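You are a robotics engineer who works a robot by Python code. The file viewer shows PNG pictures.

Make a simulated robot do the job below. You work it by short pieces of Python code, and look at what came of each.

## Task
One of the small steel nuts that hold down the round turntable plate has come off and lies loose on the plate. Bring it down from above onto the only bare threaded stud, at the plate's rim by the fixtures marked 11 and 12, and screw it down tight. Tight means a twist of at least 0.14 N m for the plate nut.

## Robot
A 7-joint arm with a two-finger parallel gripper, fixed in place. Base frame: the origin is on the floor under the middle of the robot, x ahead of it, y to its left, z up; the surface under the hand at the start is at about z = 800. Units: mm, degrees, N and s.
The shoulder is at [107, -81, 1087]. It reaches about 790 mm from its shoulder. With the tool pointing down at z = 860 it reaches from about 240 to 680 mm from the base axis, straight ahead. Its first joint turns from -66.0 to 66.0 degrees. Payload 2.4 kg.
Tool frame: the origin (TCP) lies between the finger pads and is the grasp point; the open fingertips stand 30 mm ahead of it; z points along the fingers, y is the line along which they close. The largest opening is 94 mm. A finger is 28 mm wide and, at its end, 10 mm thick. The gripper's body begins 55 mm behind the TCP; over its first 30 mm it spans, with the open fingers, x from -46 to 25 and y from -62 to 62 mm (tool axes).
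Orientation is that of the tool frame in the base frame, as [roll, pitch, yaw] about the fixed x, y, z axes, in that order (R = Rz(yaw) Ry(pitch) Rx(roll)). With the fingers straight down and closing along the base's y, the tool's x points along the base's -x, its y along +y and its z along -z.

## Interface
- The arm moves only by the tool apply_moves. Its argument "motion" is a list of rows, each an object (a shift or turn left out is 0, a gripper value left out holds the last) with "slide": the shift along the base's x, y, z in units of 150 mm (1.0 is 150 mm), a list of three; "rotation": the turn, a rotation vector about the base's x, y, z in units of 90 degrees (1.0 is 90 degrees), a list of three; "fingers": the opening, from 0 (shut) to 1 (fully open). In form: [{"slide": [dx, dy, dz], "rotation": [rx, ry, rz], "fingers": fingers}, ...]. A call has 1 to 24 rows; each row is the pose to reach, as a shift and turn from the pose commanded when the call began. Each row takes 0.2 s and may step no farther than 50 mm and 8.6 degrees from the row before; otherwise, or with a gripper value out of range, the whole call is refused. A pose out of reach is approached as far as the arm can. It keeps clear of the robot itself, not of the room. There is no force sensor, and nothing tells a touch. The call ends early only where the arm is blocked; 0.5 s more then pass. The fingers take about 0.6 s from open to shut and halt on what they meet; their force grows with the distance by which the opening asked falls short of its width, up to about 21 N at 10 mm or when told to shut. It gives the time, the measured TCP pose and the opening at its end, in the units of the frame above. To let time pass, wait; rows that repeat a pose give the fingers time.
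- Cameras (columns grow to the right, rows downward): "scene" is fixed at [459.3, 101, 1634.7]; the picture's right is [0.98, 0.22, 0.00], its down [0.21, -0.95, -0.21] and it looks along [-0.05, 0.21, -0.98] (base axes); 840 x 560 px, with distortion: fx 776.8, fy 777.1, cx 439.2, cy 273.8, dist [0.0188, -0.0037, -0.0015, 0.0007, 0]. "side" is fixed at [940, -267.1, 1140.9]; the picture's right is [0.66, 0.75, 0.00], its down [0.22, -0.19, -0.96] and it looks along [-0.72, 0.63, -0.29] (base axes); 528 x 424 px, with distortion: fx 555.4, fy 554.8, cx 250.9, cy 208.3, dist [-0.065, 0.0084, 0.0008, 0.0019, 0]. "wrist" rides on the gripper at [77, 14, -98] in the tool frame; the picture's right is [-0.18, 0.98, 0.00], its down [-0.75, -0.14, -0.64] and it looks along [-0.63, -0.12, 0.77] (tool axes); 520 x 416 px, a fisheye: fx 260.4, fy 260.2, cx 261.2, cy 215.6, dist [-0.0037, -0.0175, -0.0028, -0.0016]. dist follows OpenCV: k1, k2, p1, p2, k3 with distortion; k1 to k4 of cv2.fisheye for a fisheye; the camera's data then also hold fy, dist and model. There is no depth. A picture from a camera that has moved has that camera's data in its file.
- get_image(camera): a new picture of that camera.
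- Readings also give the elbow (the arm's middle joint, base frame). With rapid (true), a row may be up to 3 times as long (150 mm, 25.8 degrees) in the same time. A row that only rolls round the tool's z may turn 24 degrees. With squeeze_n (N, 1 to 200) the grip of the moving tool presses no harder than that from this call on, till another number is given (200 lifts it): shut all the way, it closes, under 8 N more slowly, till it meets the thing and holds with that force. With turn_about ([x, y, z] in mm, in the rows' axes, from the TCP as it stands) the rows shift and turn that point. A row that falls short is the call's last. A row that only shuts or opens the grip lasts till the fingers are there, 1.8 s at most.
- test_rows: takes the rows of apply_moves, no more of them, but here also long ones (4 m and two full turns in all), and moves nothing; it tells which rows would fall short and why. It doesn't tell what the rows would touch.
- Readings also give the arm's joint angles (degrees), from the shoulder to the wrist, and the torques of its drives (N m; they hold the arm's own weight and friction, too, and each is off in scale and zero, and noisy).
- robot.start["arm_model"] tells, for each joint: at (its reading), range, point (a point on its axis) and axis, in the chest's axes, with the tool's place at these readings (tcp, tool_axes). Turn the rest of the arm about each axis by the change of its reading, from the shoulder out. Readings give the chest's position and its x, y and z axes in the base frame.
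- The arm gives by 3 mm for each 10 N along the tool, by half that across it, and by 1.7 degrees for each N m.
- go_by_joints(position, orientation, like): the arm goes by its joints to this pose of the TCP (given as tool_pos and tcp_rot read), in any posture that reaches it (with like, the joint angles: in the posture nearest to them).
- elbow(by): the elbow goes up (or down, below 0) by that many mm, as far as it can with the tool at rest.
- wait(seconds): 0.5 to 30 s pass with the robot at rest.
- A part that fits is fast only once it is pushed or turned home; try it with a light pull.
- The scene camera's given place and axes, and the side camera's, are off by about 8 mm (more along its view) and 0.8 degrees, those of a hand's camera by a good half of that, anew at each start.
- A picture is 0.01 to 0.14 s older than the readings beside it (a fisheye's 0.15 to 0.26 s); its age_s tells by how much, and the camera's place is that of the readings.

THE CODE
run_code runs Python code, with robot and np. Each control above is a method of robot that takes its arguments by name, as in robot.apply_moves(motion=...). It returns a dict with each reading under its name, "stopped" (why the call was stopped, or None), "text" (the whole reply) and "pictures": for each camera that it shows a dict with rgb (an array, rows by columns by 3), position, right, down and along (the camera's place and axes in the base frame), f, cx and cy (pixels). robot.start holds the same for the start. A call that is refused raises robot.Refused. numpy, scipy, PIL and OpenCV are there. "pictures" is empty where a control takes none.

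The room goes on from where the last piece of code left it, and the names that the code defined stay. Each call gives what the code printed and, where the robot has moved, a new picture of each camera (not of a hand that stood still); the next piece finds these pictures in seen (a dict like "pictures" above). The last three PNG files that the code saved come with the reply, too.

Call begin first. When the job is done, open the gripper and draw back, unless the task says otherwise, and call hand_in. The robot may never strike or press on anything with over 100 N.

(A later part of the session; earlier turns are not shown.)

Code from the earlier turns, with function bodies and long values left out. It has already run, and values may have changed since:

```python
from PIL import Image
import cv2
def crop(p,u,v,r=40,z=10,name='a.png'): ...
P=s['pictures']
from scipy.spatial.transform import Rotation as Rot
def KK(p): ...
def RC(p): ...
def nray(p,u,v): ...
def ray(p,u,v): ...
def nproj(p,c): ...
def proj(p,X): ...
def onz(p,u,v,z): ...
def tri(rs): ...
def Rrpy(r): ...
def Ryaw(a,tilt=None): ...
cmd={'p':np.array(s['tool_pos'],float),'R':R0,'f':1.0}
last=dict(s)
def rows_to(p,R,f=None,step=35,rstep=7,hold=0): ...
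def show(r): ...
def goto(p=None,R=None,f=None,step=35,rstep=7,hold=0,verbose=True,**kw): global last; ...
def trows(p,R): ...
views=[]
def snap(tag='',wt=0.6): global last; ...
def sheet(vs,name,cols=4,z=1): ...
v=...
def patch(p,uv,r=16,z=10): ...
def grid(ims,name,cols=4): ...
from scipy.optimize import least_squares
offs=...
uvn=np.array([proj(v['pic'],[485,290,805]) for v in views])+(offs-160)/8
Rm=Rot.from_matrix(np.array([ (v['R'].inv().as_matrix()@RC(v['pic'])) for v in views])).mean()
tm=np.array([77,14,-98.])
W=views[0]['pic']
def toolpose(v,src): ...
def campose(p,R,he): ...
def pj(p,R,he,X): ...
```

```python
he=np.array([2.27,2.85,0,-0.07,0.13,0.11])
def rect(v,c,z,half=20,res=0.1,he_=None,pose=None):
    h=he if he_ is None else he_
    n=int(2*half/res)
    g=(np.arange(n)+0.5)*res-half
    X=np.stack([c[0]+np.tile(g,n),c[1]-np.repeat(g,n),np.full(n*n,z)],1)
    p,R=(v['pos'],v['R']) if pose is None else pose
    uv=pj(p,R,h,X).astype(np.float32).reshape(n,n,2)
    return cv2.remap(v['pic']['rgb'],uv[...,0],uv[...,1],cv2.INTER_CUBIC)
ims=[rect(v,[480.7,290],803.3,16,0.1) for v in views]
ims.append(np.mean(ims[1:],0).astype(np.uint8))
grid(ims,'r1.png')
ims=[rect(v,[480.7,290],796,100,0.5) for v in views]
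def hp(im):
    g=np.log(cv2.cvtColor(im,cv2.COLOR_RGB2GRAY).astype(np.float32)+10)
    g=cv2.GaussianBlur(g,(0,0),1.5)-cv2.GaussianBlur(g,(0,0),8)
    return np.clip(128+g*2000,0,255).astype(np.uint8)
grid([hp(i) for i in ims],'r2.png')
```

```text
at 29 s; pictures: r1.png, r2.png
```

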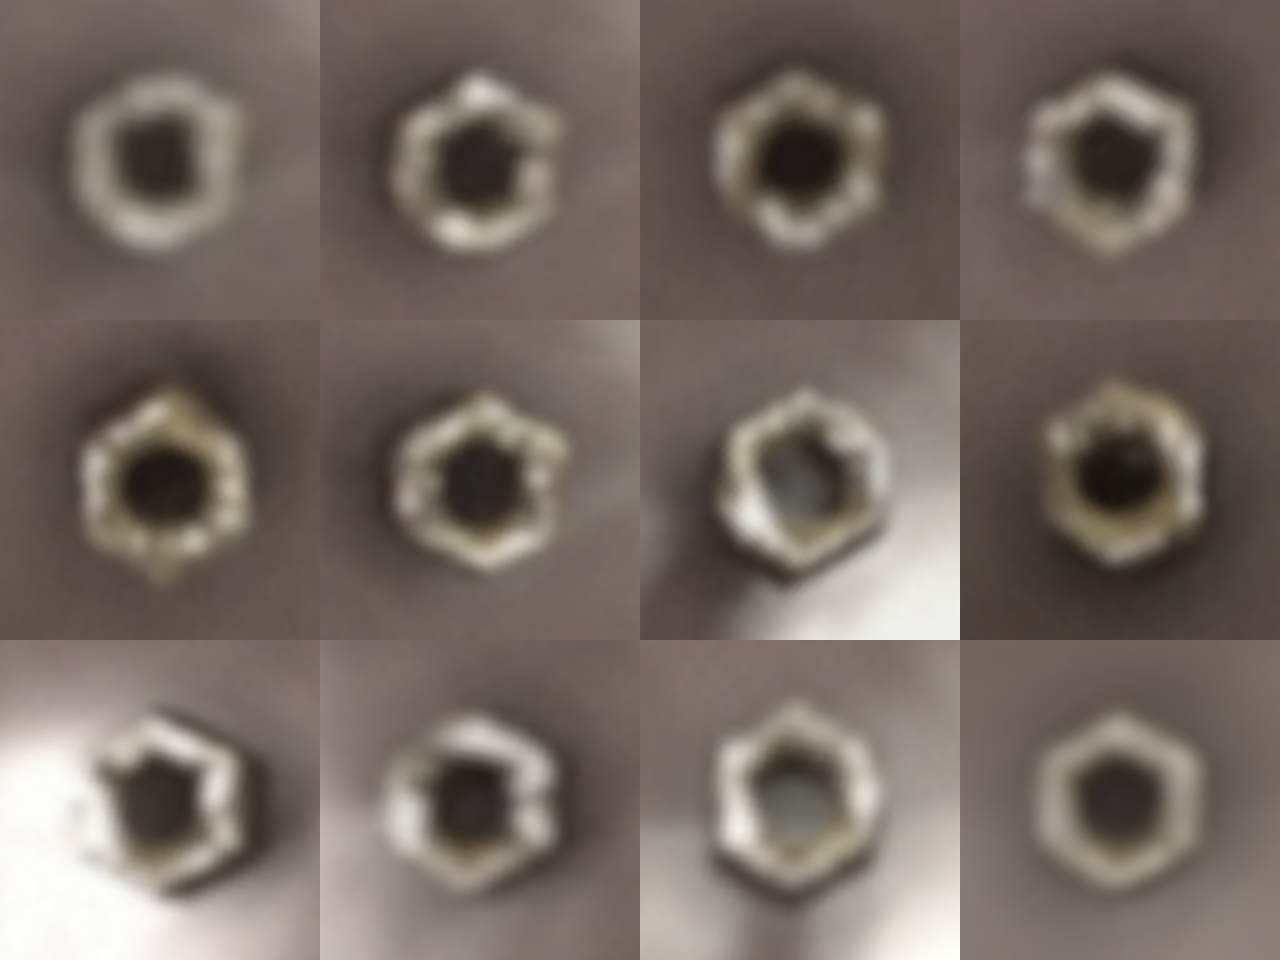

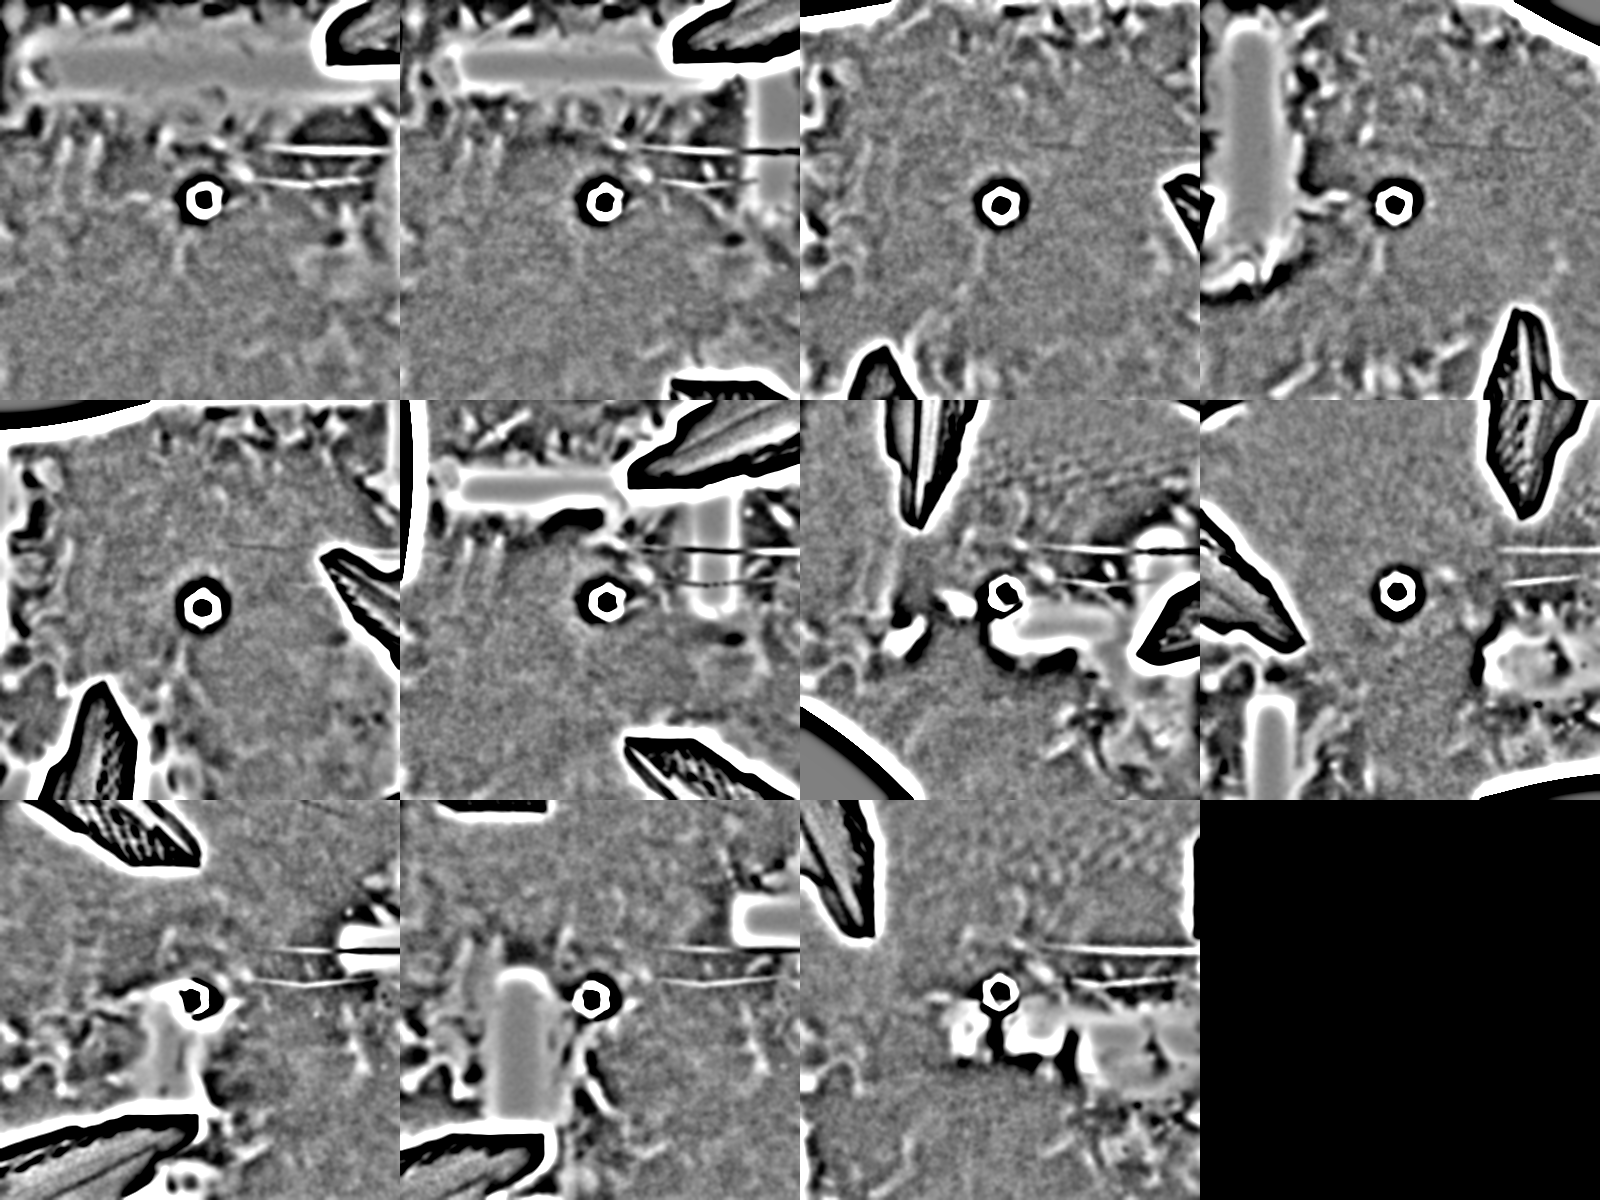

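```python
goto([485,290,990],Ryaw(60))
goto([330,350,990],Ryaw(60)); snap('mid')
goto([165,392,980],Ryaw(60)); snap('stud')
print(last['text'])
```

```text
t 29.9 pos [486.3, 288.6, 989.2] rot [-179.8, 0.1, -120.2] w 93.9 stop None | cmd [485. 290. 990.]
   q [9.8, -51.2, 45.9, 75.3, -0.1, 58.7, -18.3] tq [-0.25, 0.36, -12.22, -5.45, 0.02, 0.15, 0.03]
t 31.4 pos [328.8, 350.2, 988.3] rot [-179.7, 0.2, -120.1] w 93.9 stop None | cmd [330. 350. 990.]
   q [5.0, -66.7, 35.1, 95.7, -0.4, 49.1, 2.2] tq [0.13, 0.11, -11.08, -4.55, 0.12, 0.15, -0.08]
t 33.5 pos [164.7, 391.5, 977.1] rot [-179.8, 0.1, -120.2] w 93.9 stop None | cmd [165. 392. 980.]
   q [-3.0, -82.6, 32.8, 103.2, -0.3, 44.0, 26.0] tq [0.18, 0.78, -9.99, -4.7, 0.14, 0.1, -0.09]
clock: 34.1
tool_pos: [165.0, 391.5, 977.1]
tcp_rot: [-179.8, 0.1, -120.2]
width: 93.9
joint angles: [-3.0, -82.5, 32.8, 103.2, -0.3, 44.0, 25.9]
joint torques: [0.27, 0.17, -10.32, -4.31, 0.01, 0.01, -0.03]
elbow: [145.1, 186.1, 1351.3]
chest position: [-1.2, -0.5, 1119.7]
chest axes: [[1.0, 0.0, 0.0], [0.0, 1.0, 0.0], [0.0, 0.0, 1.0]]
at 34 s; pictures: scene, wrist, side
```

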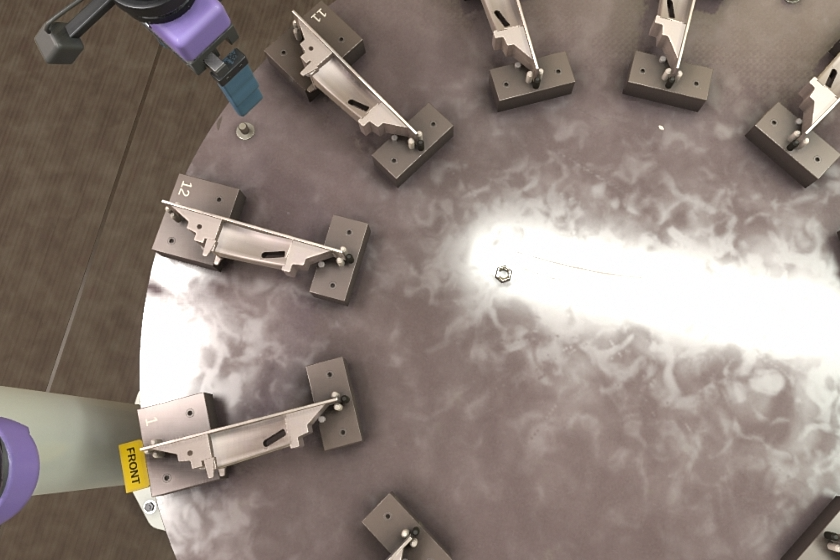

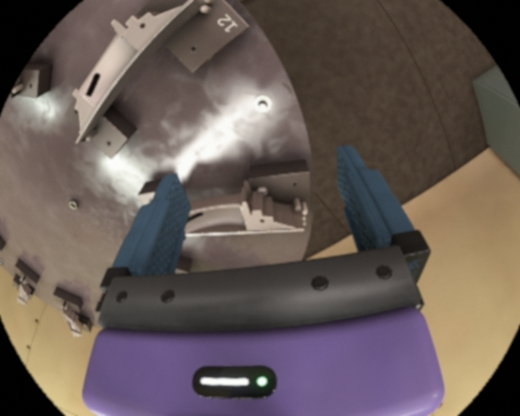

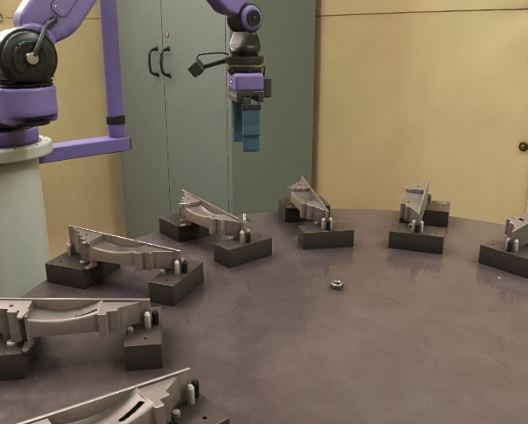

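```python
def wray(v,u,vv,h=None):
    c,Rc=campose(v['pos'],v['R'],he if h is None else h)
    return c,Rc.apply(nray(W,u,vv))
print('11 outer',tri([ray(P['scene'],293,10),ray(P['side'],301.7,176),wray(views[-1],305,230)]))
print('12 outer',tri([ray(P['scene'],162,201),ray(P['side'],182.3,189.3)]))
print('12 inner',tri([ray(P['scene'],345,251),ray(P['side'],245,222),wray(views[-1],76,143)]))
print('stud',tri([ray(P['scene'],242.5,126),ray(P['side'],244.5,214),wray(views[-1],262,103)]))
for (p,a) in [([165,388,950],60),([165,388,950],120),([165,388,950],180),([165,388,950],90),([165,388,950],0),([165,388,950],-60)]:
    goto(p,Ryaw(a))
    snap('stud')
sheet(views[11:],'s1.png')
```

```text
11 outer (array([204.69, 511.03, 878.13]), [np.float64(3.5941620419464475), np.float64(8.299104688446048), np.float64(8.932203240582005)])
12 outer (array([137.81, 274.92, 886.57]), [np.float64(2.3706337738026027), np.float64(2.3706337738026506)])
12 inner (array([317.84, 267.48, 864.36]), [np.float64(6.19667479587359), np.float64(6.6282613425588535), np.float64(8.441914042813233)])
stud (array([164.3 , 392.65, 817.26]), [np.float64(4.623605130246154), np.float64(8.412113290980715), np.float64(10.958916932081408)])
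t 34.8 pos [162.8, 388.4, 948.1] rot [-179.8, 0.1, -120.2] w 93.9 stop None | cmd [165. 388. 950.]
   q [-2.7, -83.0, 36.3, 104.8, -0.3, 38.9, 26.0] tq [0.55, 0.0, -10.71, -3.65, 0.02, 0.12, 0.0]
t 37.6 pos [167.7, 387.7, 950.5] rot [-179.9, 0.1, -60.0] w 93.9 stop None | cmd [165. 388. 950.]
   q [-2.8, -82.4, 35.9, 105.0, 0.0, 38.9, -34.9] tq [0.3, 0.04, -10.83, -3.72, 0.0, -0.04, 0.04]
t 40.3 pos [166.9, 388.2, 948.9] rot [-179.9, 0.2, 0.0] w 93.9 stop None | cmd [165. 388. 950.]
   q [-0.9, -84.2, 36.8, 103.8, 0.2, 39.4, -95.0] tq [0.05, 0.3, -10.69, -3.92, -0.01, -0.01, -0.03]
t 43.8 pos [166.9, 387.8, 949.4] rot [-179.8, 0.2, -89.9] w 93.9 stop None | cmd [165. 388. 950.]
   q [-1.6, -83.7, 36.4, 104.4, -0.3, 39.1, -4.5] tq [0.68, 0.08, -10.81, -3.69, 0.01, -0.1, -0.01]
t 47.3 pos [166.4, 387.5, 949.7] rot [179.9, -0.3, 179.6] w 93.9 stop None | cmd [165. 388. 950.]
   q [-2.5, -82.6, 36.1, 104.8, 0.2, 39.0, 85.3] tq [-0.11, 0.59, -10.75, -3.8, 0.01, -0.08, 0.0]
t 50.0 pos [165.8, 387.0, 949.3] rot [-180.0, -0.2, 119.9] w 93.9 stop None | cmd [165. 388. 950.]
   q [-5.0, -80.0, 35.2, 106.7, 0.3, 38.0, 144.8] tq [-0.07, 0.57, -10.12, -4.11, -0.01, -0.01, 0.01]
at 51 s; pictures: scene, wrist, side
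```

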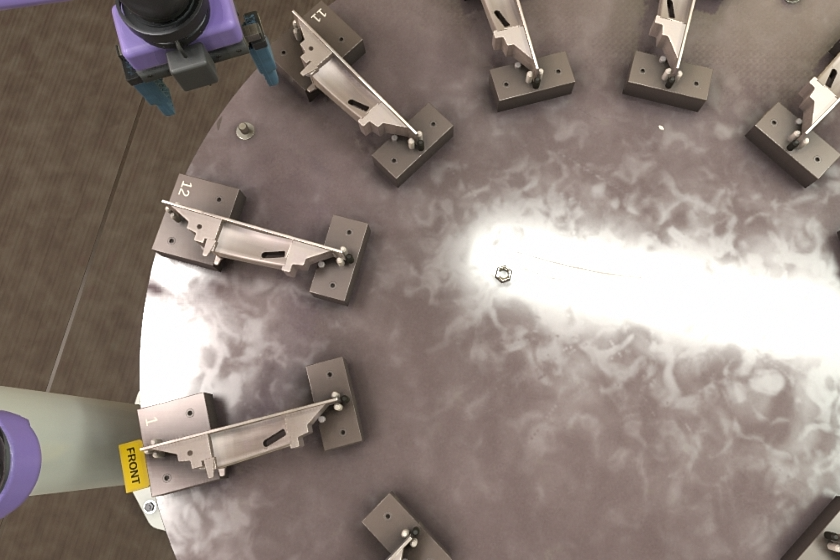

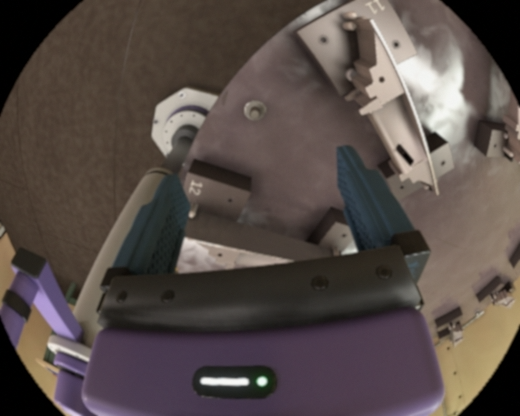

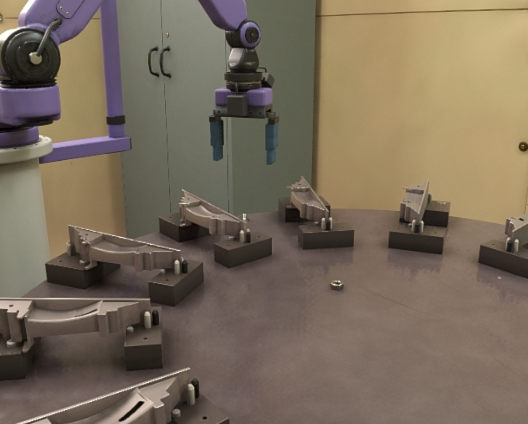

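View /workdir/runs/start0/s1.png

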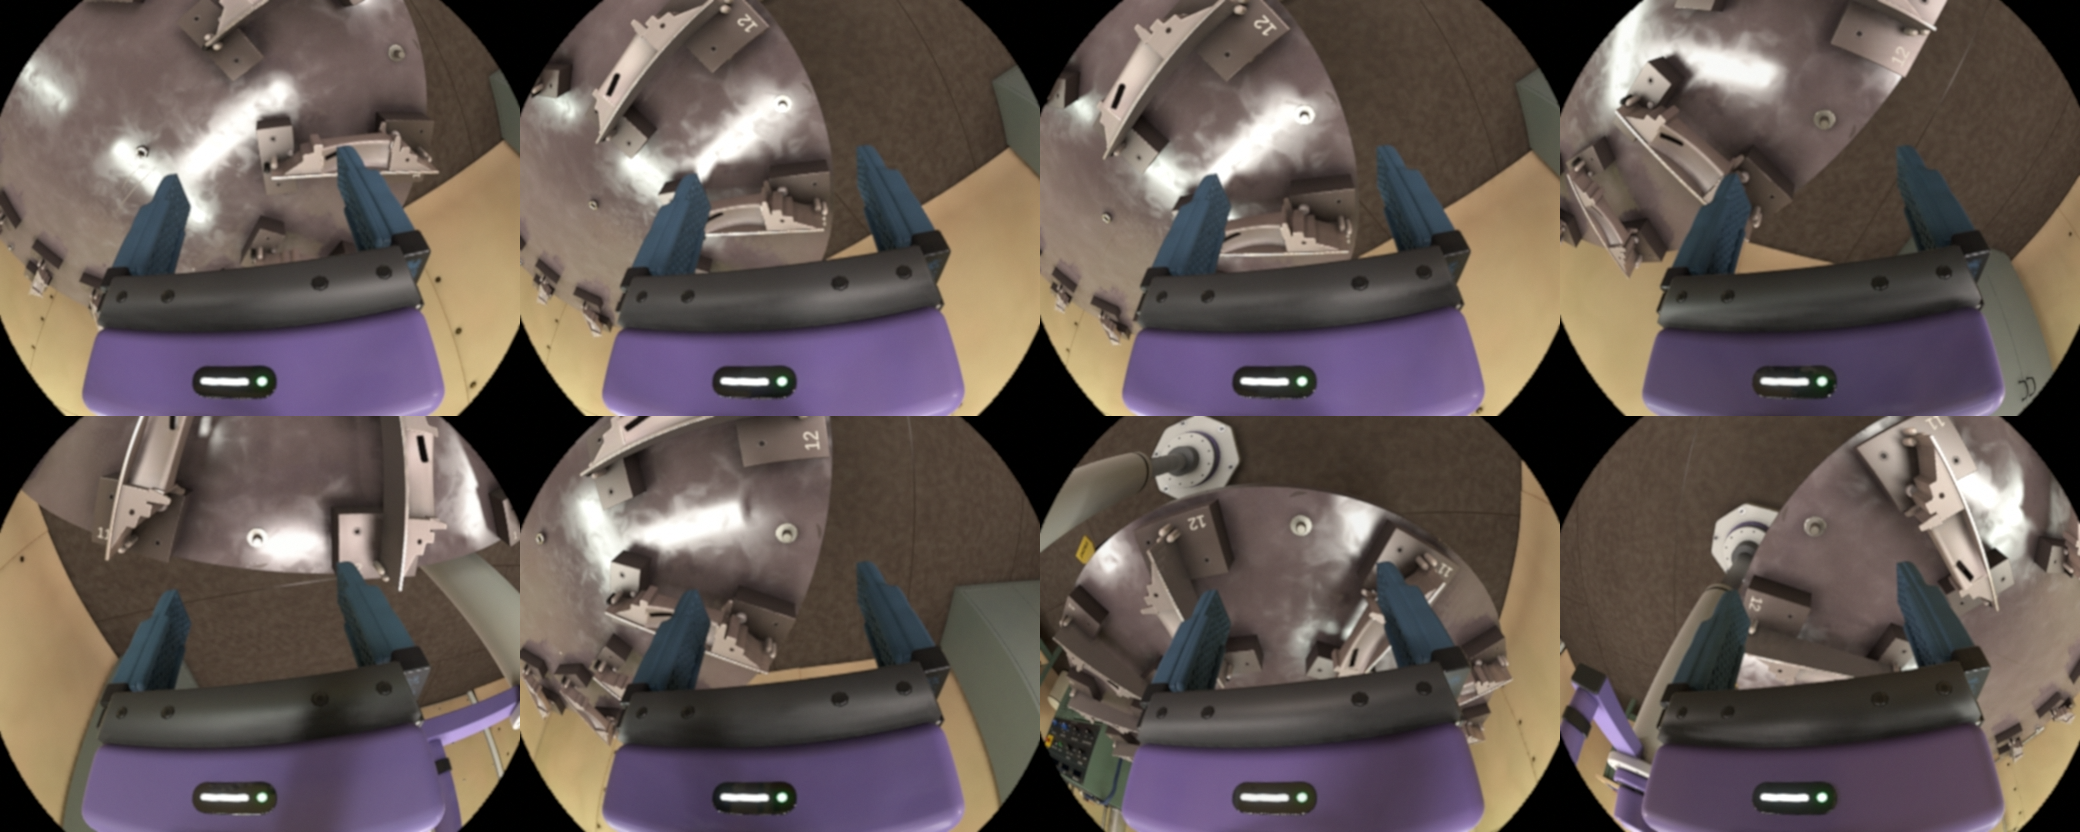

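```python
goto(f=0.45,hold=3)
for (p,a) in [([163,388,900],-60),([163,388,872],-60),([163,388,872],-15),([163,388,872],30),([163,388,872],75),([163,388,872],120),([163,388,872],165),([163,388,872],210)]:
    goto(p,Ryaw(a))
    snap('stud')
vs=[v for v in views if v['tag']=='stud']
grid([patch(v['pic'],pj(v['pos'],v['R'],he,[163,388,810])[0],24,7) for v in vs],'s2.png',5)
```

```text
t 52.1 pos [165.7, 387.1, 949.2] rot [-179.9, -0.2, 120.1] w 42.7 stop None | cmd [165. 388. 950.]
   q [-5.0, -80.0, 35.2, 106.7, 0.3, 38.0, 144.7] tq [0.17, 0.31, -10.34, -4.01, 0.03, -0.04, -0.04]
t 53.0 pos [164.3, 387.9, 900.3] rot [-179.9, -0.1, 120.1] w 42.7 stop None | cmd [163. 388. 900.]
   q [-2.9, -82.4, 43.2, 105.3, 0.3, 31.5, 145.0] tq [0.32, 0.11, -11.51, -3.26, 0.07, -0.1, -0.03]
t 54.1 pos [164.4, 389.2, 873.7] rot [-179.9, -0.2, 120.1] w 42.7 stop None | cmd [163. 388. 872.]
   q [-3.4, -82.0, 47.5, 104.7, 0.4, 27.8, 144.9] tq [0.08, 0.26, -10.95, -3.13, 0.0, -0.16, 0.02]
t 56.5 pos [164.1, 387.8, 873.2] rot [179.9, -0.1, 164.9] w 42.7 stop None | cmd [163. 388. 872.]
   q [-3.5, -81.9, 47.6, 104.9, 0.3, 27.5, 100.2] tq [0.03, 0.31, -11.06, -3.16, 0.0, 0.01, -0.06]
t 58.9 pos [162.6, 387.6, 871.6] rot [180.0, -0.1, -150.0] w 42.7 stop None | cmd [163. 388. 872.]
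   q [-3.7, -81.9, 47.9, 104.9, 0.2, 27.2, 55.5] tq [0.13, 0.27, -10.97, -3.1, 0.02, 0.01, -0.1]
t 61.2 pos [162.3, 387.6, 872.0] rot [179.9, -0.1, -104.9] w 42.7 stop None | cmd [163. 388. 872.]
   q [-1.9, -83.7, 48.2, 103.8, 0.2, 28.1, 10.2] tq [0.15, 0.33, -11.21, -2.97, 0.03, 0.04, -0.04]
t 63.6 pos [163.8, 387.2, 871.4] rot [179.9, -0.1, -60.1] w 42.7 stop None | cmd [163. 388. 872.]
   q [-2.2, -83.2, 48.2, 103.8, 0.1, 28.1, -34.7] tq [0.19, 0.3, -11.19, -3.14, 0.01, 0.01, -0.07]
t 66.0 pos [164.8, 385.2, 870.9] rot [179.9, -0.1, -15.2] w 42.7 stop None | cmd [163. 388. 872.]
   q [0.0, -85.6, 48.7, 102.5, -0.1, 28.9, -79.3] tq [-0.14, 0.7, -11.61, -2.81, 0.01, -0.11, -0.05]
t 68.3 pos [163.3, 387.8, 870.8] rot [179.9, -0.1, 30.1] w 42.7 stop None | cmd [163. 388. 872.]
   q [-0.8, -85.0, 48.6, 102.9, -0.3, 28.6, -123.9] tq [0.08, 0.28, -11.51, -2.83, -0.01, 0.1, -0.06]
at 69 s; pictures: scene, wrist, side, s2.png
```

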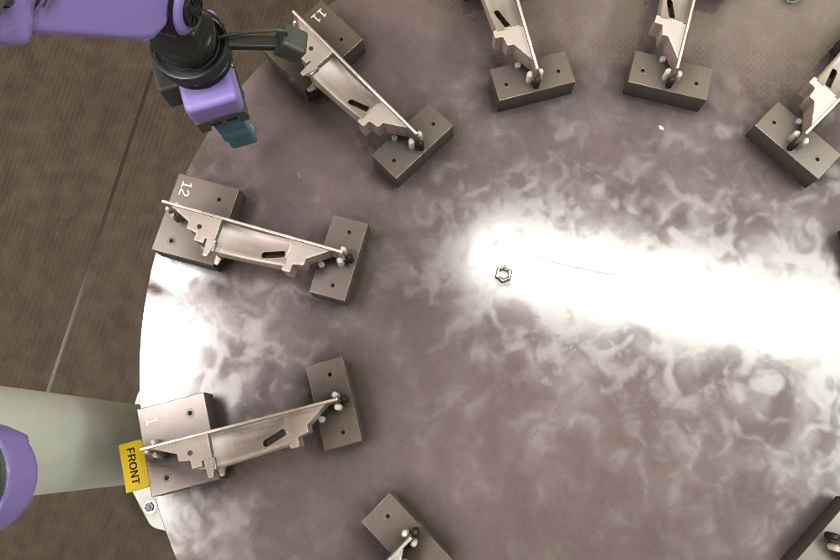

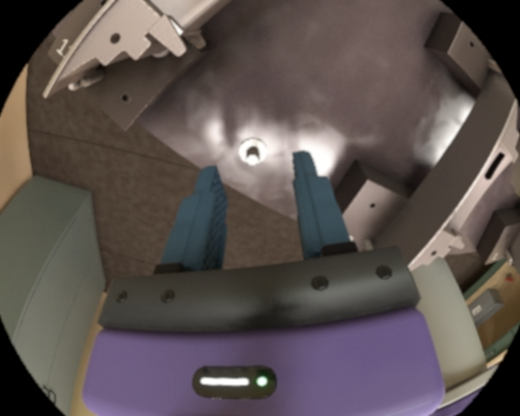

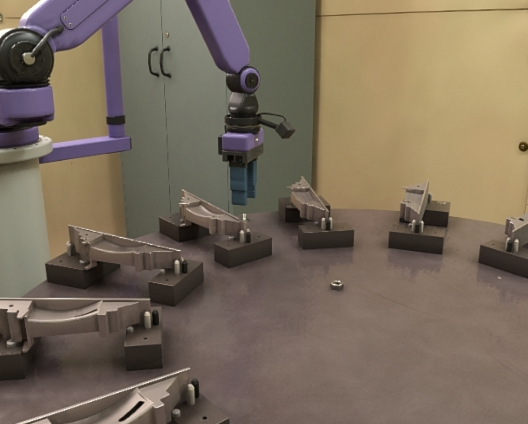

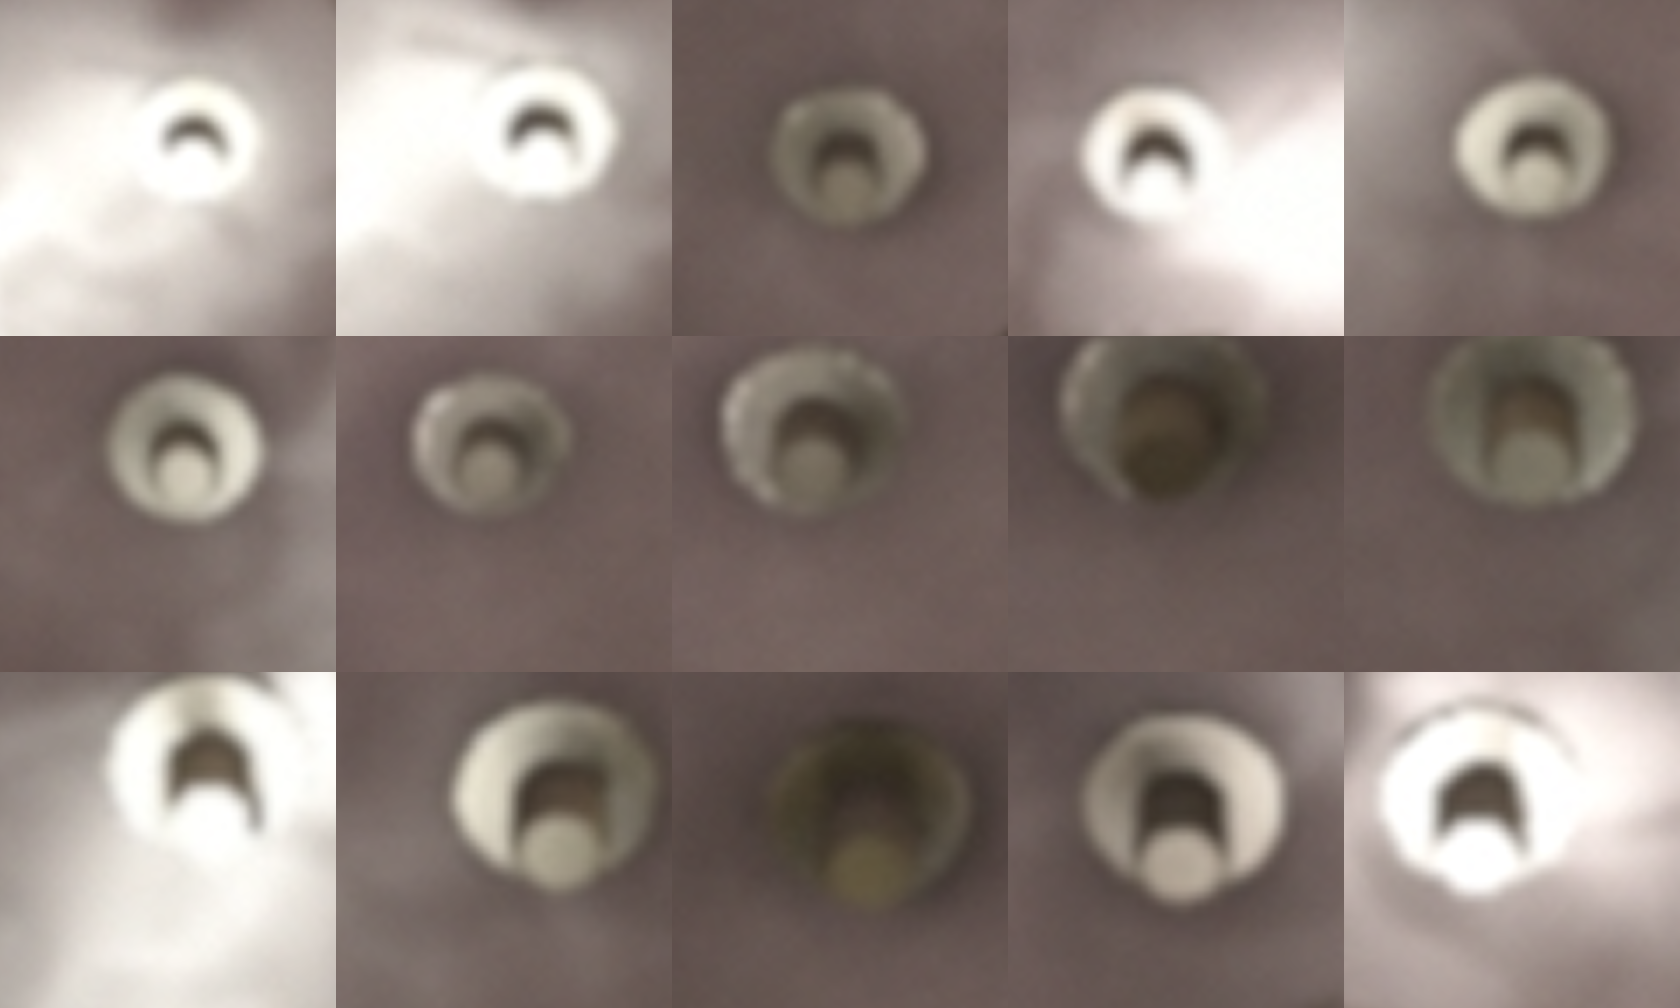

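View /workdir/runs/start0/s2.png

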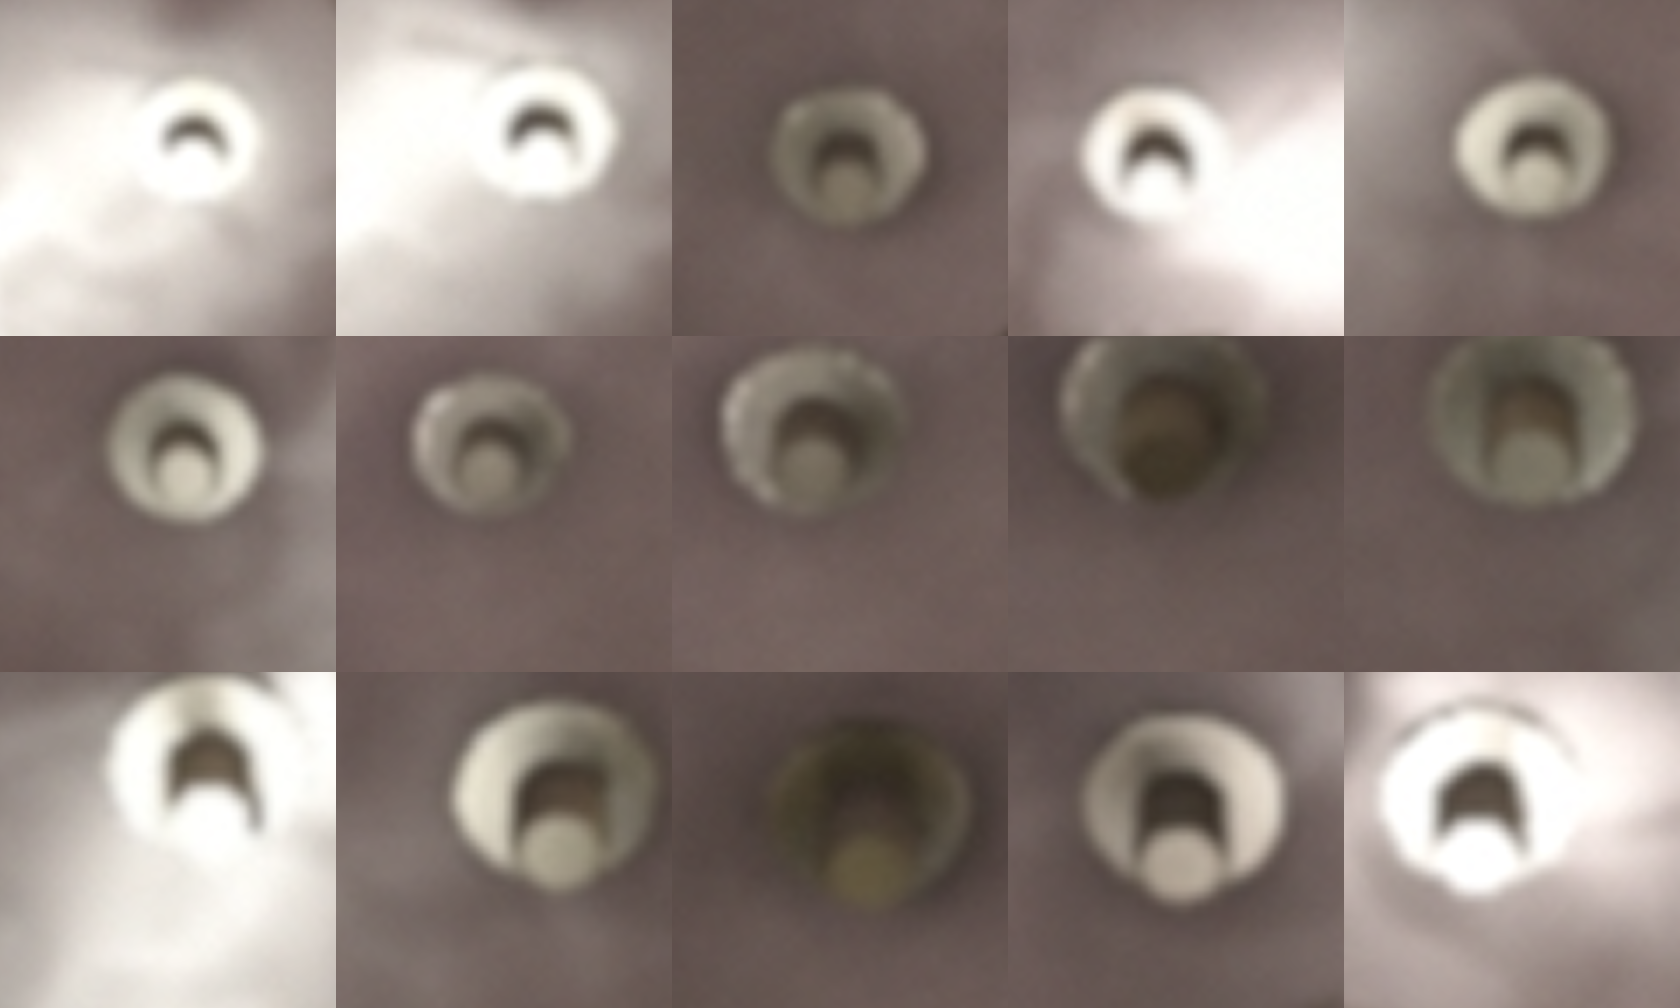

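```python
wa=np.array([[197,142],[209,132],[177,156],[149,154],[189,148],[186,112],[155,110],[143,93],[158,72],[190,77],[211,98],[220,120],[197,140],[177,133],[140,126]],float)
tp=np.array([[196,158],[207,155],[175,183],[148,181],[189,174],[185,137],[153,133],[140,130],[155,126],[187,130],[213,151],[224,179],[199,198],[172,194],[135,184]],float)
obs=[] # view, point, uv, sigma
for i in range(11): obs.append((i,'nut',uvn[i],0.5))
sidx=[i for i,v in enumerate(views) if v['tag']=='stud']
for k,i in enumerate(sidx):
    v=views[i];c=pj(v['pos'],v['R'],he,[163,388,810])[0]
    obs.append((i,'wash',c+(wa[k]-168)/7,0.3));obs.append((i,'top',c+(tp[k]-168)/7,0.3))
pts={'nut':np.array([480.7,290,803.]),'wash':np.array([163,388,800.]),'top':np.array([163,388,816.])}
def BA(obs,pts,he0,sp=0.3,sr=0.07,verbose=True):
    names=sorted({o[1] for o in obs});vi=sorted({o[0] for o in obs})
    byv={i:[o for o in obs if o[0]==i] for i in vi}
    def unpack(x):
        return x[:6],{n:x[6+3*j:9+3*j] for j,n in enumerate(names)},x[6+3*len(names):].reshape(-1,6)
    def res(x):
        h,X,D=unpack(x);out=[]
        for j,i in enumerate(vi):
            v=views[i];os=byv[i]
            uv=pj(v['pos']+D[j,:3],Rot.from_rotvec(D[j,3:],degrees=True)*v['R'],h,np.array([X[o[1]] for o in os]))
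            out.append(((uv-np.array([o[2] for o in os]))/np.array([o[3] for o in os])[:,None]).ravel())
        return np.r_[np.concatenate(out),h[:3]/3,h[3:]/0.5,(D/np.array([sp]*3+[sr]*3)).ravel()]
    x0=np.r_[he0,np.concatenate([pts[n] for n in names]),np.zeros(6*len(vi))]
    f=least_squares(res,x0,loss='soft_l1',f_scale=2)
    h,X,D=unpack(f.x)
    C=np.linalg.inv(f.jac.T@f.jac);sd=np.sqrt(np.diag(C))
    rr=f.fun[:2*len(obs)].reshape(-1,2)
    if verbose:
        print('he',h,'sd',sd[:6]);print('rms',np.sqrt(np.mean(rr**2)),'D rms',np.sqrt(np.mean(D**2,0)))
        for j,n in enumerate(names): print(n,X[n],sd[6+3*j:9+3*j],sum(o[1]==n for o in obs))
    oo=[o for i in vi for o in byv[i]]
    return h,X,dict(zip(vi,D)),list(zip(oo,rr))
he1,X1,D1,rr=BA(obs,pts,he)
```

```text
he [ 0.61  0.85  0.43 -0.1   0.44  0.35] sd [1.94 0.89 3.   0.28 0.34 0.4 ]
rms 0.7756060988177752 D rms [0.36 0.3  0.08 0.02 0.03 0.  ]
nut [480.83 289.85 807.5 ] [0.19 0.17 3.74] 11
top [159.93 390.86 812.77] [0.15 0.14 3.72] 15
wash [159.98 390.9  800.27] [0.15 0.14 3.76] 15
at 69 s; pictures: none, as the robot has not moved
```

```python
he=he1;pts.update(X1)
holes={'12o_a':(219,199.5),'12o_b':(171.5,240.7),'11o_a':(283.5,52.3),'11o_b':(341.3,39),'12i_a':(349,232),'12i_b':(332.5,285.3),'11i_a':(394,160.5),'11i_b':(433,123.5),
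 '10i_a':(506.5,84),'10i_b':(558.5,71.3),'9i_a':(642.5,70.8),'9i_b':(696.3,83.4),'8i_a':(774,122.5),'8i_b':(817.5,159.3),'1i_a':(329.7,374.4),'1i_b':(342.7,432),'2i_a':(387.7,516),'1o_a':(190,413)}
hp0={k:onz(P['scene'],u,v,828)+np.array([-7.7,-2.3,0]) for k,(u,v) in holes.items()}
def gray(im): return cv2.cvtColor(im,cv2.COLOR_RGB2GRAY).astype(np.float32)
def robot_mask(v):
    im=v['pic']['rgb'].astype(int)
    m=((im[...,2]-im[...,0])>12).astype(np.uint8)
    m[255:]=1
    return cv2.dilate(m,np.ones((11,11),np.uint8))
def blob(v,uv,rad=4):
    if not(8<uv[0]<512 and 8<uv[1]<260): return None
    if 'dog' not in v:
        g=np.log(gray(v['pic']['rgb'])+5)
        v['dog']=cv2.GaussianBlur(g,(0,0),1.0)-cv2.GaussianBlur(g,(0,0),2.2);v['mask']=robot_mask(v);v['g']=g
    d=v['dog'];x,y=int(round(uv[0])),int(round(uv[1]))
    w=d[y-rad:y+rad+1,x-rad:x+rad+1];j,i=np.unravel_index(np.argmin(w),w.shape)
    if i in(0,2*rad) or j in (0,2*rad): return None
    x+=i-rad;y+=j-rad
    if v['mask'][y,x] or d[y,x]>-0.06: return None
    dx=(d[y,x+1]-d[y,x-1])/2;dy=(d[y+1,x]-d[y-1,x])/2
    H=np.array([[d[y,x+1]+d[y,x-1]-2*d[y,x],(d[y+1,x+1]+d[y-1,x-1]-d[y+1,x-1]-d[y-1,x+1])/4],[0,d[y+1,x]+d[y-1,x]-2*d[y,x]]]);H[1,0]=H[0,1]
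    e=np.linalg.eigvalsh(H)
    if e[0]<0.3*e[1]: return None
    return np.array([x,y])-np.linalg.solve(H,[dx,dy])
def holeobs(hpts,rad):
    o=[]
    for i,v in enumerate(views):
        for k,X in hpts.items():
            b=blob(v,pj(v['pos'],v['R'],he,X)[0],rad)
            if b is not None:o.append((i,k,b,0.25))
    cnt={k:sum(x[1]==k for x in o) for k in hpts}
    return [x for x in o if cnt[x[1]]>=3],cnt
ho,cnt=holeobs(hp0,5);print(cnt)
pts.update(hp0)
he2,X2,D2,rr=BA(obs+ho,pts,he)
print([(o[0],o[1],r.round(1)) for o,r in rr if np.abs(r).max()>3])
```

```text
{'12o_a': 13, '12o_b': 2, '11o_a': 8, '11o_b': 4, '12i_a': 12, '12i_b': 6, '11i_a': 10, '11i_b': 7, '10i_a': 4, '10i_b': 2, '9i_a': 0, '9i_b': 1, '8i_a': 1, '8i_b': 0, '1i_a': 5, '1i_b': 3, '2i_a': 3, '1o_a': 0}
he [ 4.7   2.71 -0.33 -0.65  0.28 -0.04] sd [0.22 0.2  2.99 0.05 0.04 0.04]
rms 1.587889038651729 D rms [0.43 0.39 0.26 0.02 0.03 0.05]
10i_a [439.91 495.8  826.49] [0.35 0.39 3.03] 4
11i_a [338.27 381.97 826.71] [0.17 0.15 3.  ] 10
11i_b [370.78 432.31 826.79] [0.21 0.2  3.  ] 7
11o_a [187.66 480.67 826.12] [0.19 0.27 3.02] 8
11o_b [247.09 509.99 826.06] [0.3  0.36 3.05] 4
12i_a [310.15 293.01 826.45] [0.16 0.14 3.  ] 12
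12i_b [307.22 233.38 826.5 ] [0.22 0.19 3.  ] 6
12o_a [164.02 297.94 826.41] [0.13 0.16 3.01] 13
1i_a [327.15 141.78 826.46] [0.3  0.34 3.02] 5
1i_b [355.63  89.53 827.78] [0.45 0.78 3.1 ] 3
2i_a [418.28  20.54 827.5 ] [0.39 1.05 3.1 ] 3
nut [480.68 289.88 802.84] [0.17 0.17 3.02] 11
top [159.8  390.96 808.93] [0.13 0.13 3.01] 15
wash [159.86 390.98 796.29] [0.13 0.13 3.02] 15
[(1, '1i_a', array([7.6, 1.7])), (13, '11o_b', array([-19.8,   0.2])), (24, '12o_a', array([-3. , -0.3]))]
at 69 s; pictures: none, as the robot has not moved
```

```python
he=he2;pts.update(X2)
ho,cnt=holeobs({k:X2[k] for k in X2 if k in holes},3)
bad={(o[0],o[1]) for o,r in rr if np.abs(r).max()>3}
ho=[o for o in ho if (o[0],o[1]) not in bad]
he2,X2,D2,rr=BA(obs+ho,pts,he)
print([(o[0],o[1],r.round(1)) for o,r in rr if np.abs(r).max()>2.5])
he=he2;pts.update(X2)
for i in D2: print(i,D2[i])
I3=Rot.identity()
def tproj(X,h=None): return pj(np.zeros(3),I3,he if h is None else h,X)
def draw(im,uvs,c0,r,z,col=(255,0,0),line=False):
    q=((np.atleast_2d(uvs)-np.array(c0)+r)*z-0.5)
    if line: cv2.polylines(im,[np.round(q*16).astype(np.int32)],True,col,1,cv2.LINE_AA,4)
    else:
        for a in q: cv2.circle(im,tuple(np.round(a*16).astype(int)),32,col,-1,cv2.LINE_AA,4)
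ims=[]
for v in [views[5],views[-2]]:
    for sg in(-1,1):
        w=v['w']/2
        c=tproj([0,sg*(w+5),20])[0]
        im=patch(v['pic'],c,40,8)
        draw(im,tproj([[14,sg*w,30],[-14,sg*w,30],[-14,sg*(w+10),30],[14,sg*(w+10),30]]),c,40,8,line=True)
        draw(im,tproj([[14,sg*w,30],[-14,sg*w,30],[-14,sg*w,0],[14,sg*w,0]]),c,40,8,(0,255,0),line=True)
        ims.append(im)
grid(ims,'f1.png',2)
```

```text
he [ 4.84  2.55 -0.35 -0.66  0.31 -0.03] sd [0.19 0.18 2.99 0.05 0.04 0.03]
rms 0.7717575069481568 D rms [0.39 0.4  0.34 0.03 0.03 0.04]
10i_a [439.7  495.58 826.68] [0.26 0.32 3.01] 7
11i_a [338.26 381.96 826.53] [0.16 0.14 3.  ] 11
11i_b [370.76 432.37 826.62] [0.2  0.19 3.  ] 7
11o_a [187.73 480.47 826.49] [0.15 0.17 3.01] 14
11o_b [247.35 510.23 825.84] [0.29 0.29 3.04] 4
12i_a [310.28 292.97 826.25] [0.15 0.13 3.  ] 14
12i_b [307.36 233.26 826.31] [0.2  0.17 3.  ] 7
12o_a [164.07 297.9  826.24] [0.13 0.16 3.01] 12
1i_a [327.57 141.62 825.81] [0.29 0.34 3.02] 4
1i_b [355.62  89.6  828.03] [0.45 0.78 3.1 ] 3
2i_a [418.2   20.62 827.75] [0.38 1.07 3.11] 3
nut [480.71 289.85 802.53] [0.18 0.17 3.02] 11
top [159.68 390.99 808.94] [0.13 0.13 3.01] 15
wash [159.76 391.   796.3 ] [0.13 0.13 3.01] 15
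[(15, 'top', array([1. , 2.6])), (19, 'top', array([2.6, 0.9]))]
0 [-0.22  0.05 -0.55 -0.01  0.   -0.04]
1 [ 0.11  0.19  0.29  0.    0.01 -0.01]
2 [-0.13  0.31  0.01  0.02  0.01 -0.06]
3 [ 0.73 -0.   -0.15 -0.01 -0.07 -0.02]
4 [-0.22  0.15  0.17  0.01  0.04 -0.03]
5 [-0.04  0.25  0.24  0.05  0.01  0.02]
6 [-0.19 -0.09  0.05 -0.01  0.02  0.02]
7 [-0.27 -0.53 -0.24 -0.01 -0.03  0.07]
8 [-0.09 -0.01  0.05 -0.    0.01  0.  ]
9 [ 0.49  0.02 -0.4   0.   -0.06 -0.04]
10 [ 0.09 -0.25 -0.14 -0.02 -0.03  0.03]
11 [ 0.   -0.38  0.43 -0.03  0.    0.01]
12 [-0.22  0.2   0.17  0.03  0.03 -0.01]
13 [ 0.75 -0.01  0.23  0.01 -0.05  0.  ]
14 [-0.9   0.03  0.11  0.01  0.07 -0.  ]
15 [-0.19 -0.3   0.18 -0.02  0.03  0.02]
16 [-0.4   0.21  0.22 -0.01  0.04  0.02]
17 [ 0.06  0.22 -0.07  0.02 -0.02  0.05]
18 [ 0.15 -0.09 -0.03 -0.   -0.01 -0.05]
19 [ 0.84 -0.26 -1.17 -0.05  0.01  0.  ]
20 [-0.55 -0.46  0.11 -0.06 -0.04  0.04]
21 [-0.02 -0.3  -0.28 -0.03  0.02  0.02]
22 [ 0.06 -0.13 -0.61  0.02  0.01 -0.05]
23 [ 0.5  -0.25 -0.09 -0.02 -0.04  0.06]
24 [ 0.39  0.35  0.12  0.01 -0.05  0.05]
25 [-0.21  1.65  0.43  0.06 -0.   -0.01]
26 [-0.04  0.28  0.13 -0.01  0.02 -0.13]
at 69 s; pictures: f1.png
```

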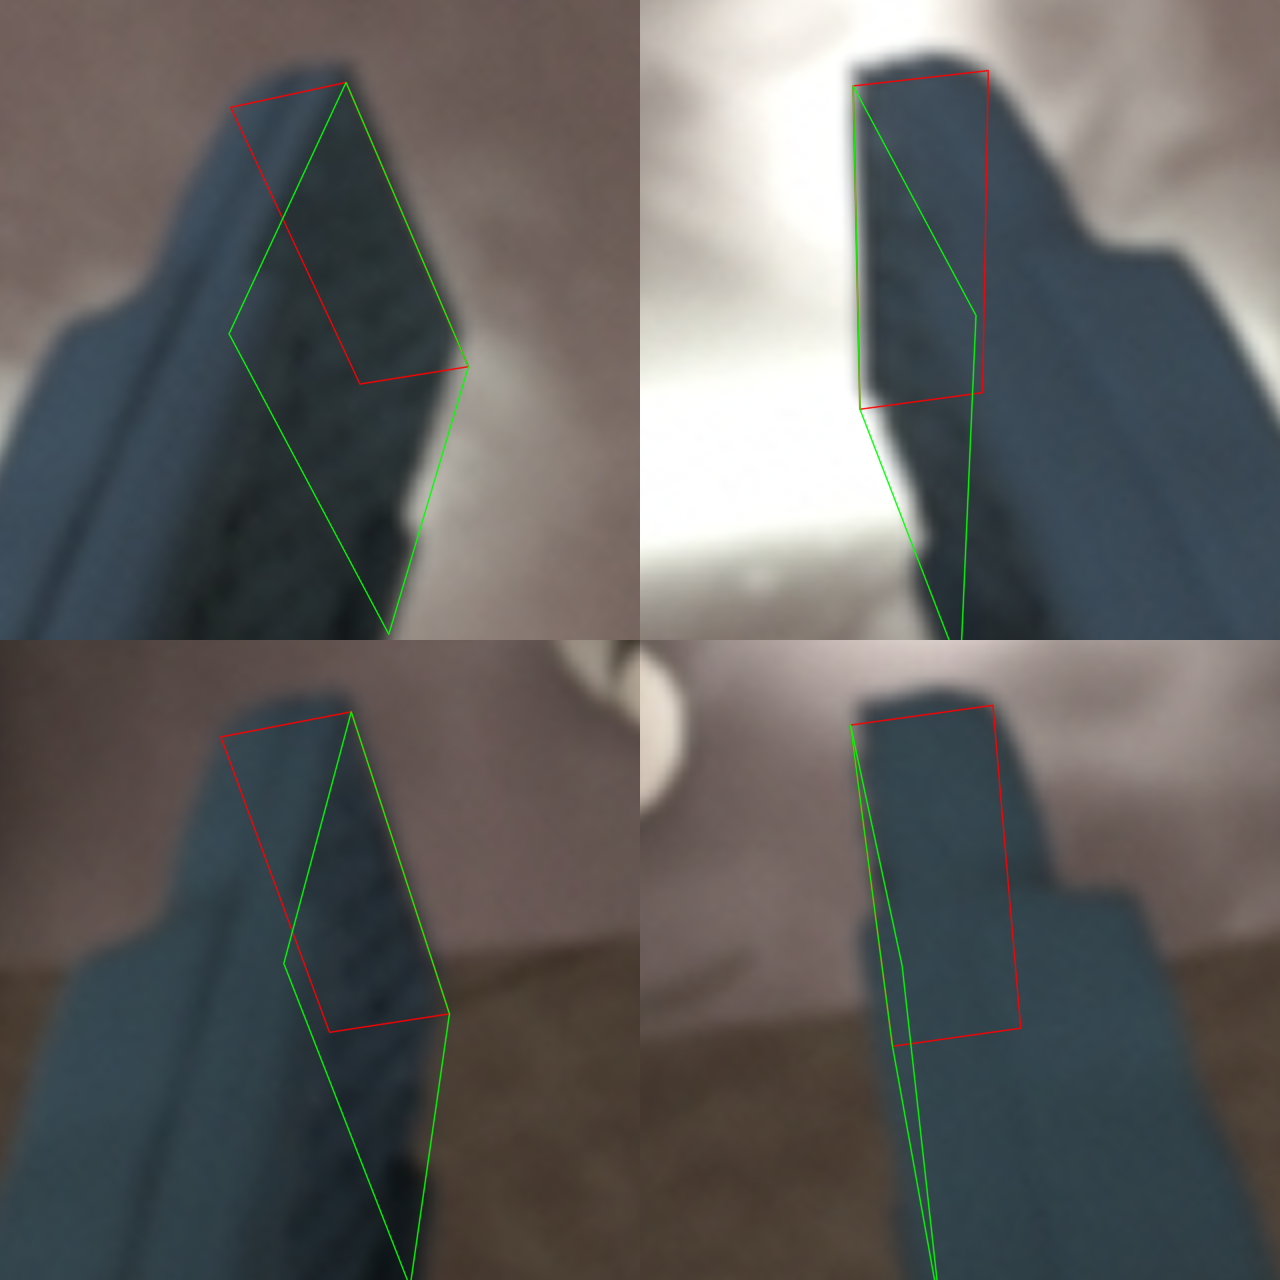

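```python
goto([163,388,980],Ryaw(150))
goto([330,330,980],Ryaw(90)); snap('mid')
goto([480,290,960],Ryaw(90)); snap('nut2')
N0=np.array([480.7,289.9,806])
def tilted(a,ax,ang,dist):
    R=Ryaw(a)*Rot.from_euler(ax,ang,degrees=True)
    return N0-R.apply([0,0,dist]),R
for a,ax,ang in [(90,'y',25),(90,'y',-25),(90,'x',22),(90,'x',-22),(30,'y',25),(30,'y',-25)]:
    p,R=tilted(a,ax,ang,85)
    t=trows(p,R)['text']
    if 'every row' not in t: print(a,ax,ang,t);continue
    goto(p,R);snap('nut2')
goto([480.7,290,890],Ryaw(90));snap('nut2')
vs=[v for v in views if v['tag']=='nut2']
grid([patch(v['pic'],pj(v['pos'],v['R'],he,pts['nut'])[0],20,8) for v in vs],'n2.png',4)
```

```text
t 71.0 pos [164.1, 387.8, 980.2] rot [-180.0, 0.4, -29.9] w 42.7 stop None | cmd [163. 388. 980.]
   q [-3.0, -82.5, 31.9, 104.4, 0.3, 43.6, -64.7] tq [0.1, 0.38, -9.7, -4.68, 0.09, 0.04, -0.08]
t 73.3 pos [332.4, 328.9, 979.4] rot [179.6, 0.0, -90.2] w 42.7 stop None | cmd [330. 330. 980.]
   q [8.2, -68.4, 34.9, 98.5, 0.4, 46.7, -29.9] tq [0.46, -0.13, -11.15, -4.03, -0.12, -0.1, 0.0]
t 75.4 pos [478.5, 289.4, 961.1] rot [179.6, 0.1, -90.0] w 42.7 stop None | cmd [480. 290. 960.]
   q [8.8, -50.6, 47.7, 78.7, 0.3, 53.8, -48.5] tq [0.7, -0.27, -13.0, -4.48, -0.12, -0.09, 0.04]
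t 77.2 pos [480.3, 325.5, 883.0] rot [179.9, -24.8, -90.1] w 42.7 stop None | cmd [480.7  325.82 883.04]
   q [-10.6, -37.1, 70.2, 54.4, -16.9, 74.9, -35.0] tq [0.69, -0.3, -14.14, -4.09, -0.31, 0.43, 0.04]
t 79.8 pos [482.3, 254.7, 881.9] rot [-179.8, 24.9, -90.0] w 42.7 stop None | cmd [480.7  253.98 883.04]
   q [32.4, -65.7, 56.2, 86.5, 44.1, 30.1, -93.8] tq [-0.05, 0.51, -12.51, -4.74, 0.28, 0.17, -0.05]
t 82.0 pos [450.8, 289.5, 883.9] rot [-158.0, 0.1, -90.2] w 42.7 stop None | cmd [448.86 289.9  884.81]
   q [8.2, -59.9, 49.5, 101.2, -49.5, 22.7, 6.9] tq [0.59, -0.1, -11.55, -3.87, -0.3, 0.18, 0.03]
t 84.4 pos [513.6, 290.1, 886.3] rot [158.1, 0.2, -90.0] w 42.7 stop None | cmd [512.54 289.9  884.81]
   q [-10.0, -20.3, 72.0, 49.2, 11.3, 78.2, -63.9] tq [0.73, 0.18, -14.49, -4.18, 0.11, 0.37, 0.06]
t 87.4 pos [512.7, 307.5, 881.5] rot [-179.9, -24.9, -150.0] w 42.7 stop None | cmd [511.81 307.86 883.04]
   q [-23.4, -9.3, 79.8, 33.9, 1.0, 91.2, 2.4] tq [0.39, 0.5, -14.58, -5.17, 0.1, 0.63, 0.03]
t 90.2 pos [450.2, 271.6, 884.2] rot [179.8, 25.0, -149.9] w 42.7 stop None | cmd [449.59 271.94 883.04]
   q [29.1, -77.6, 50.1, 101.0, -57.3, 9.0, 73.7] tq [-0.36, 0.27, -11.91, -4.19, -0.11, -0.29, -0.01]
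t 93.8 pos [480.2, 291.3, 889.1] rot [179.8, -0.1, -89.9] w 42.7 stop None | cmd [480.7 290.  890. ]
   q [2.6, -43.0, 55.1, 81.6, 0.1, 43.5, -49.7] tq [0.09, 0.51, -12.7, -4.3, -0.07, 0.07, 0.03]
at 94 s; pictures: scene, wrist, side, n2.png
```

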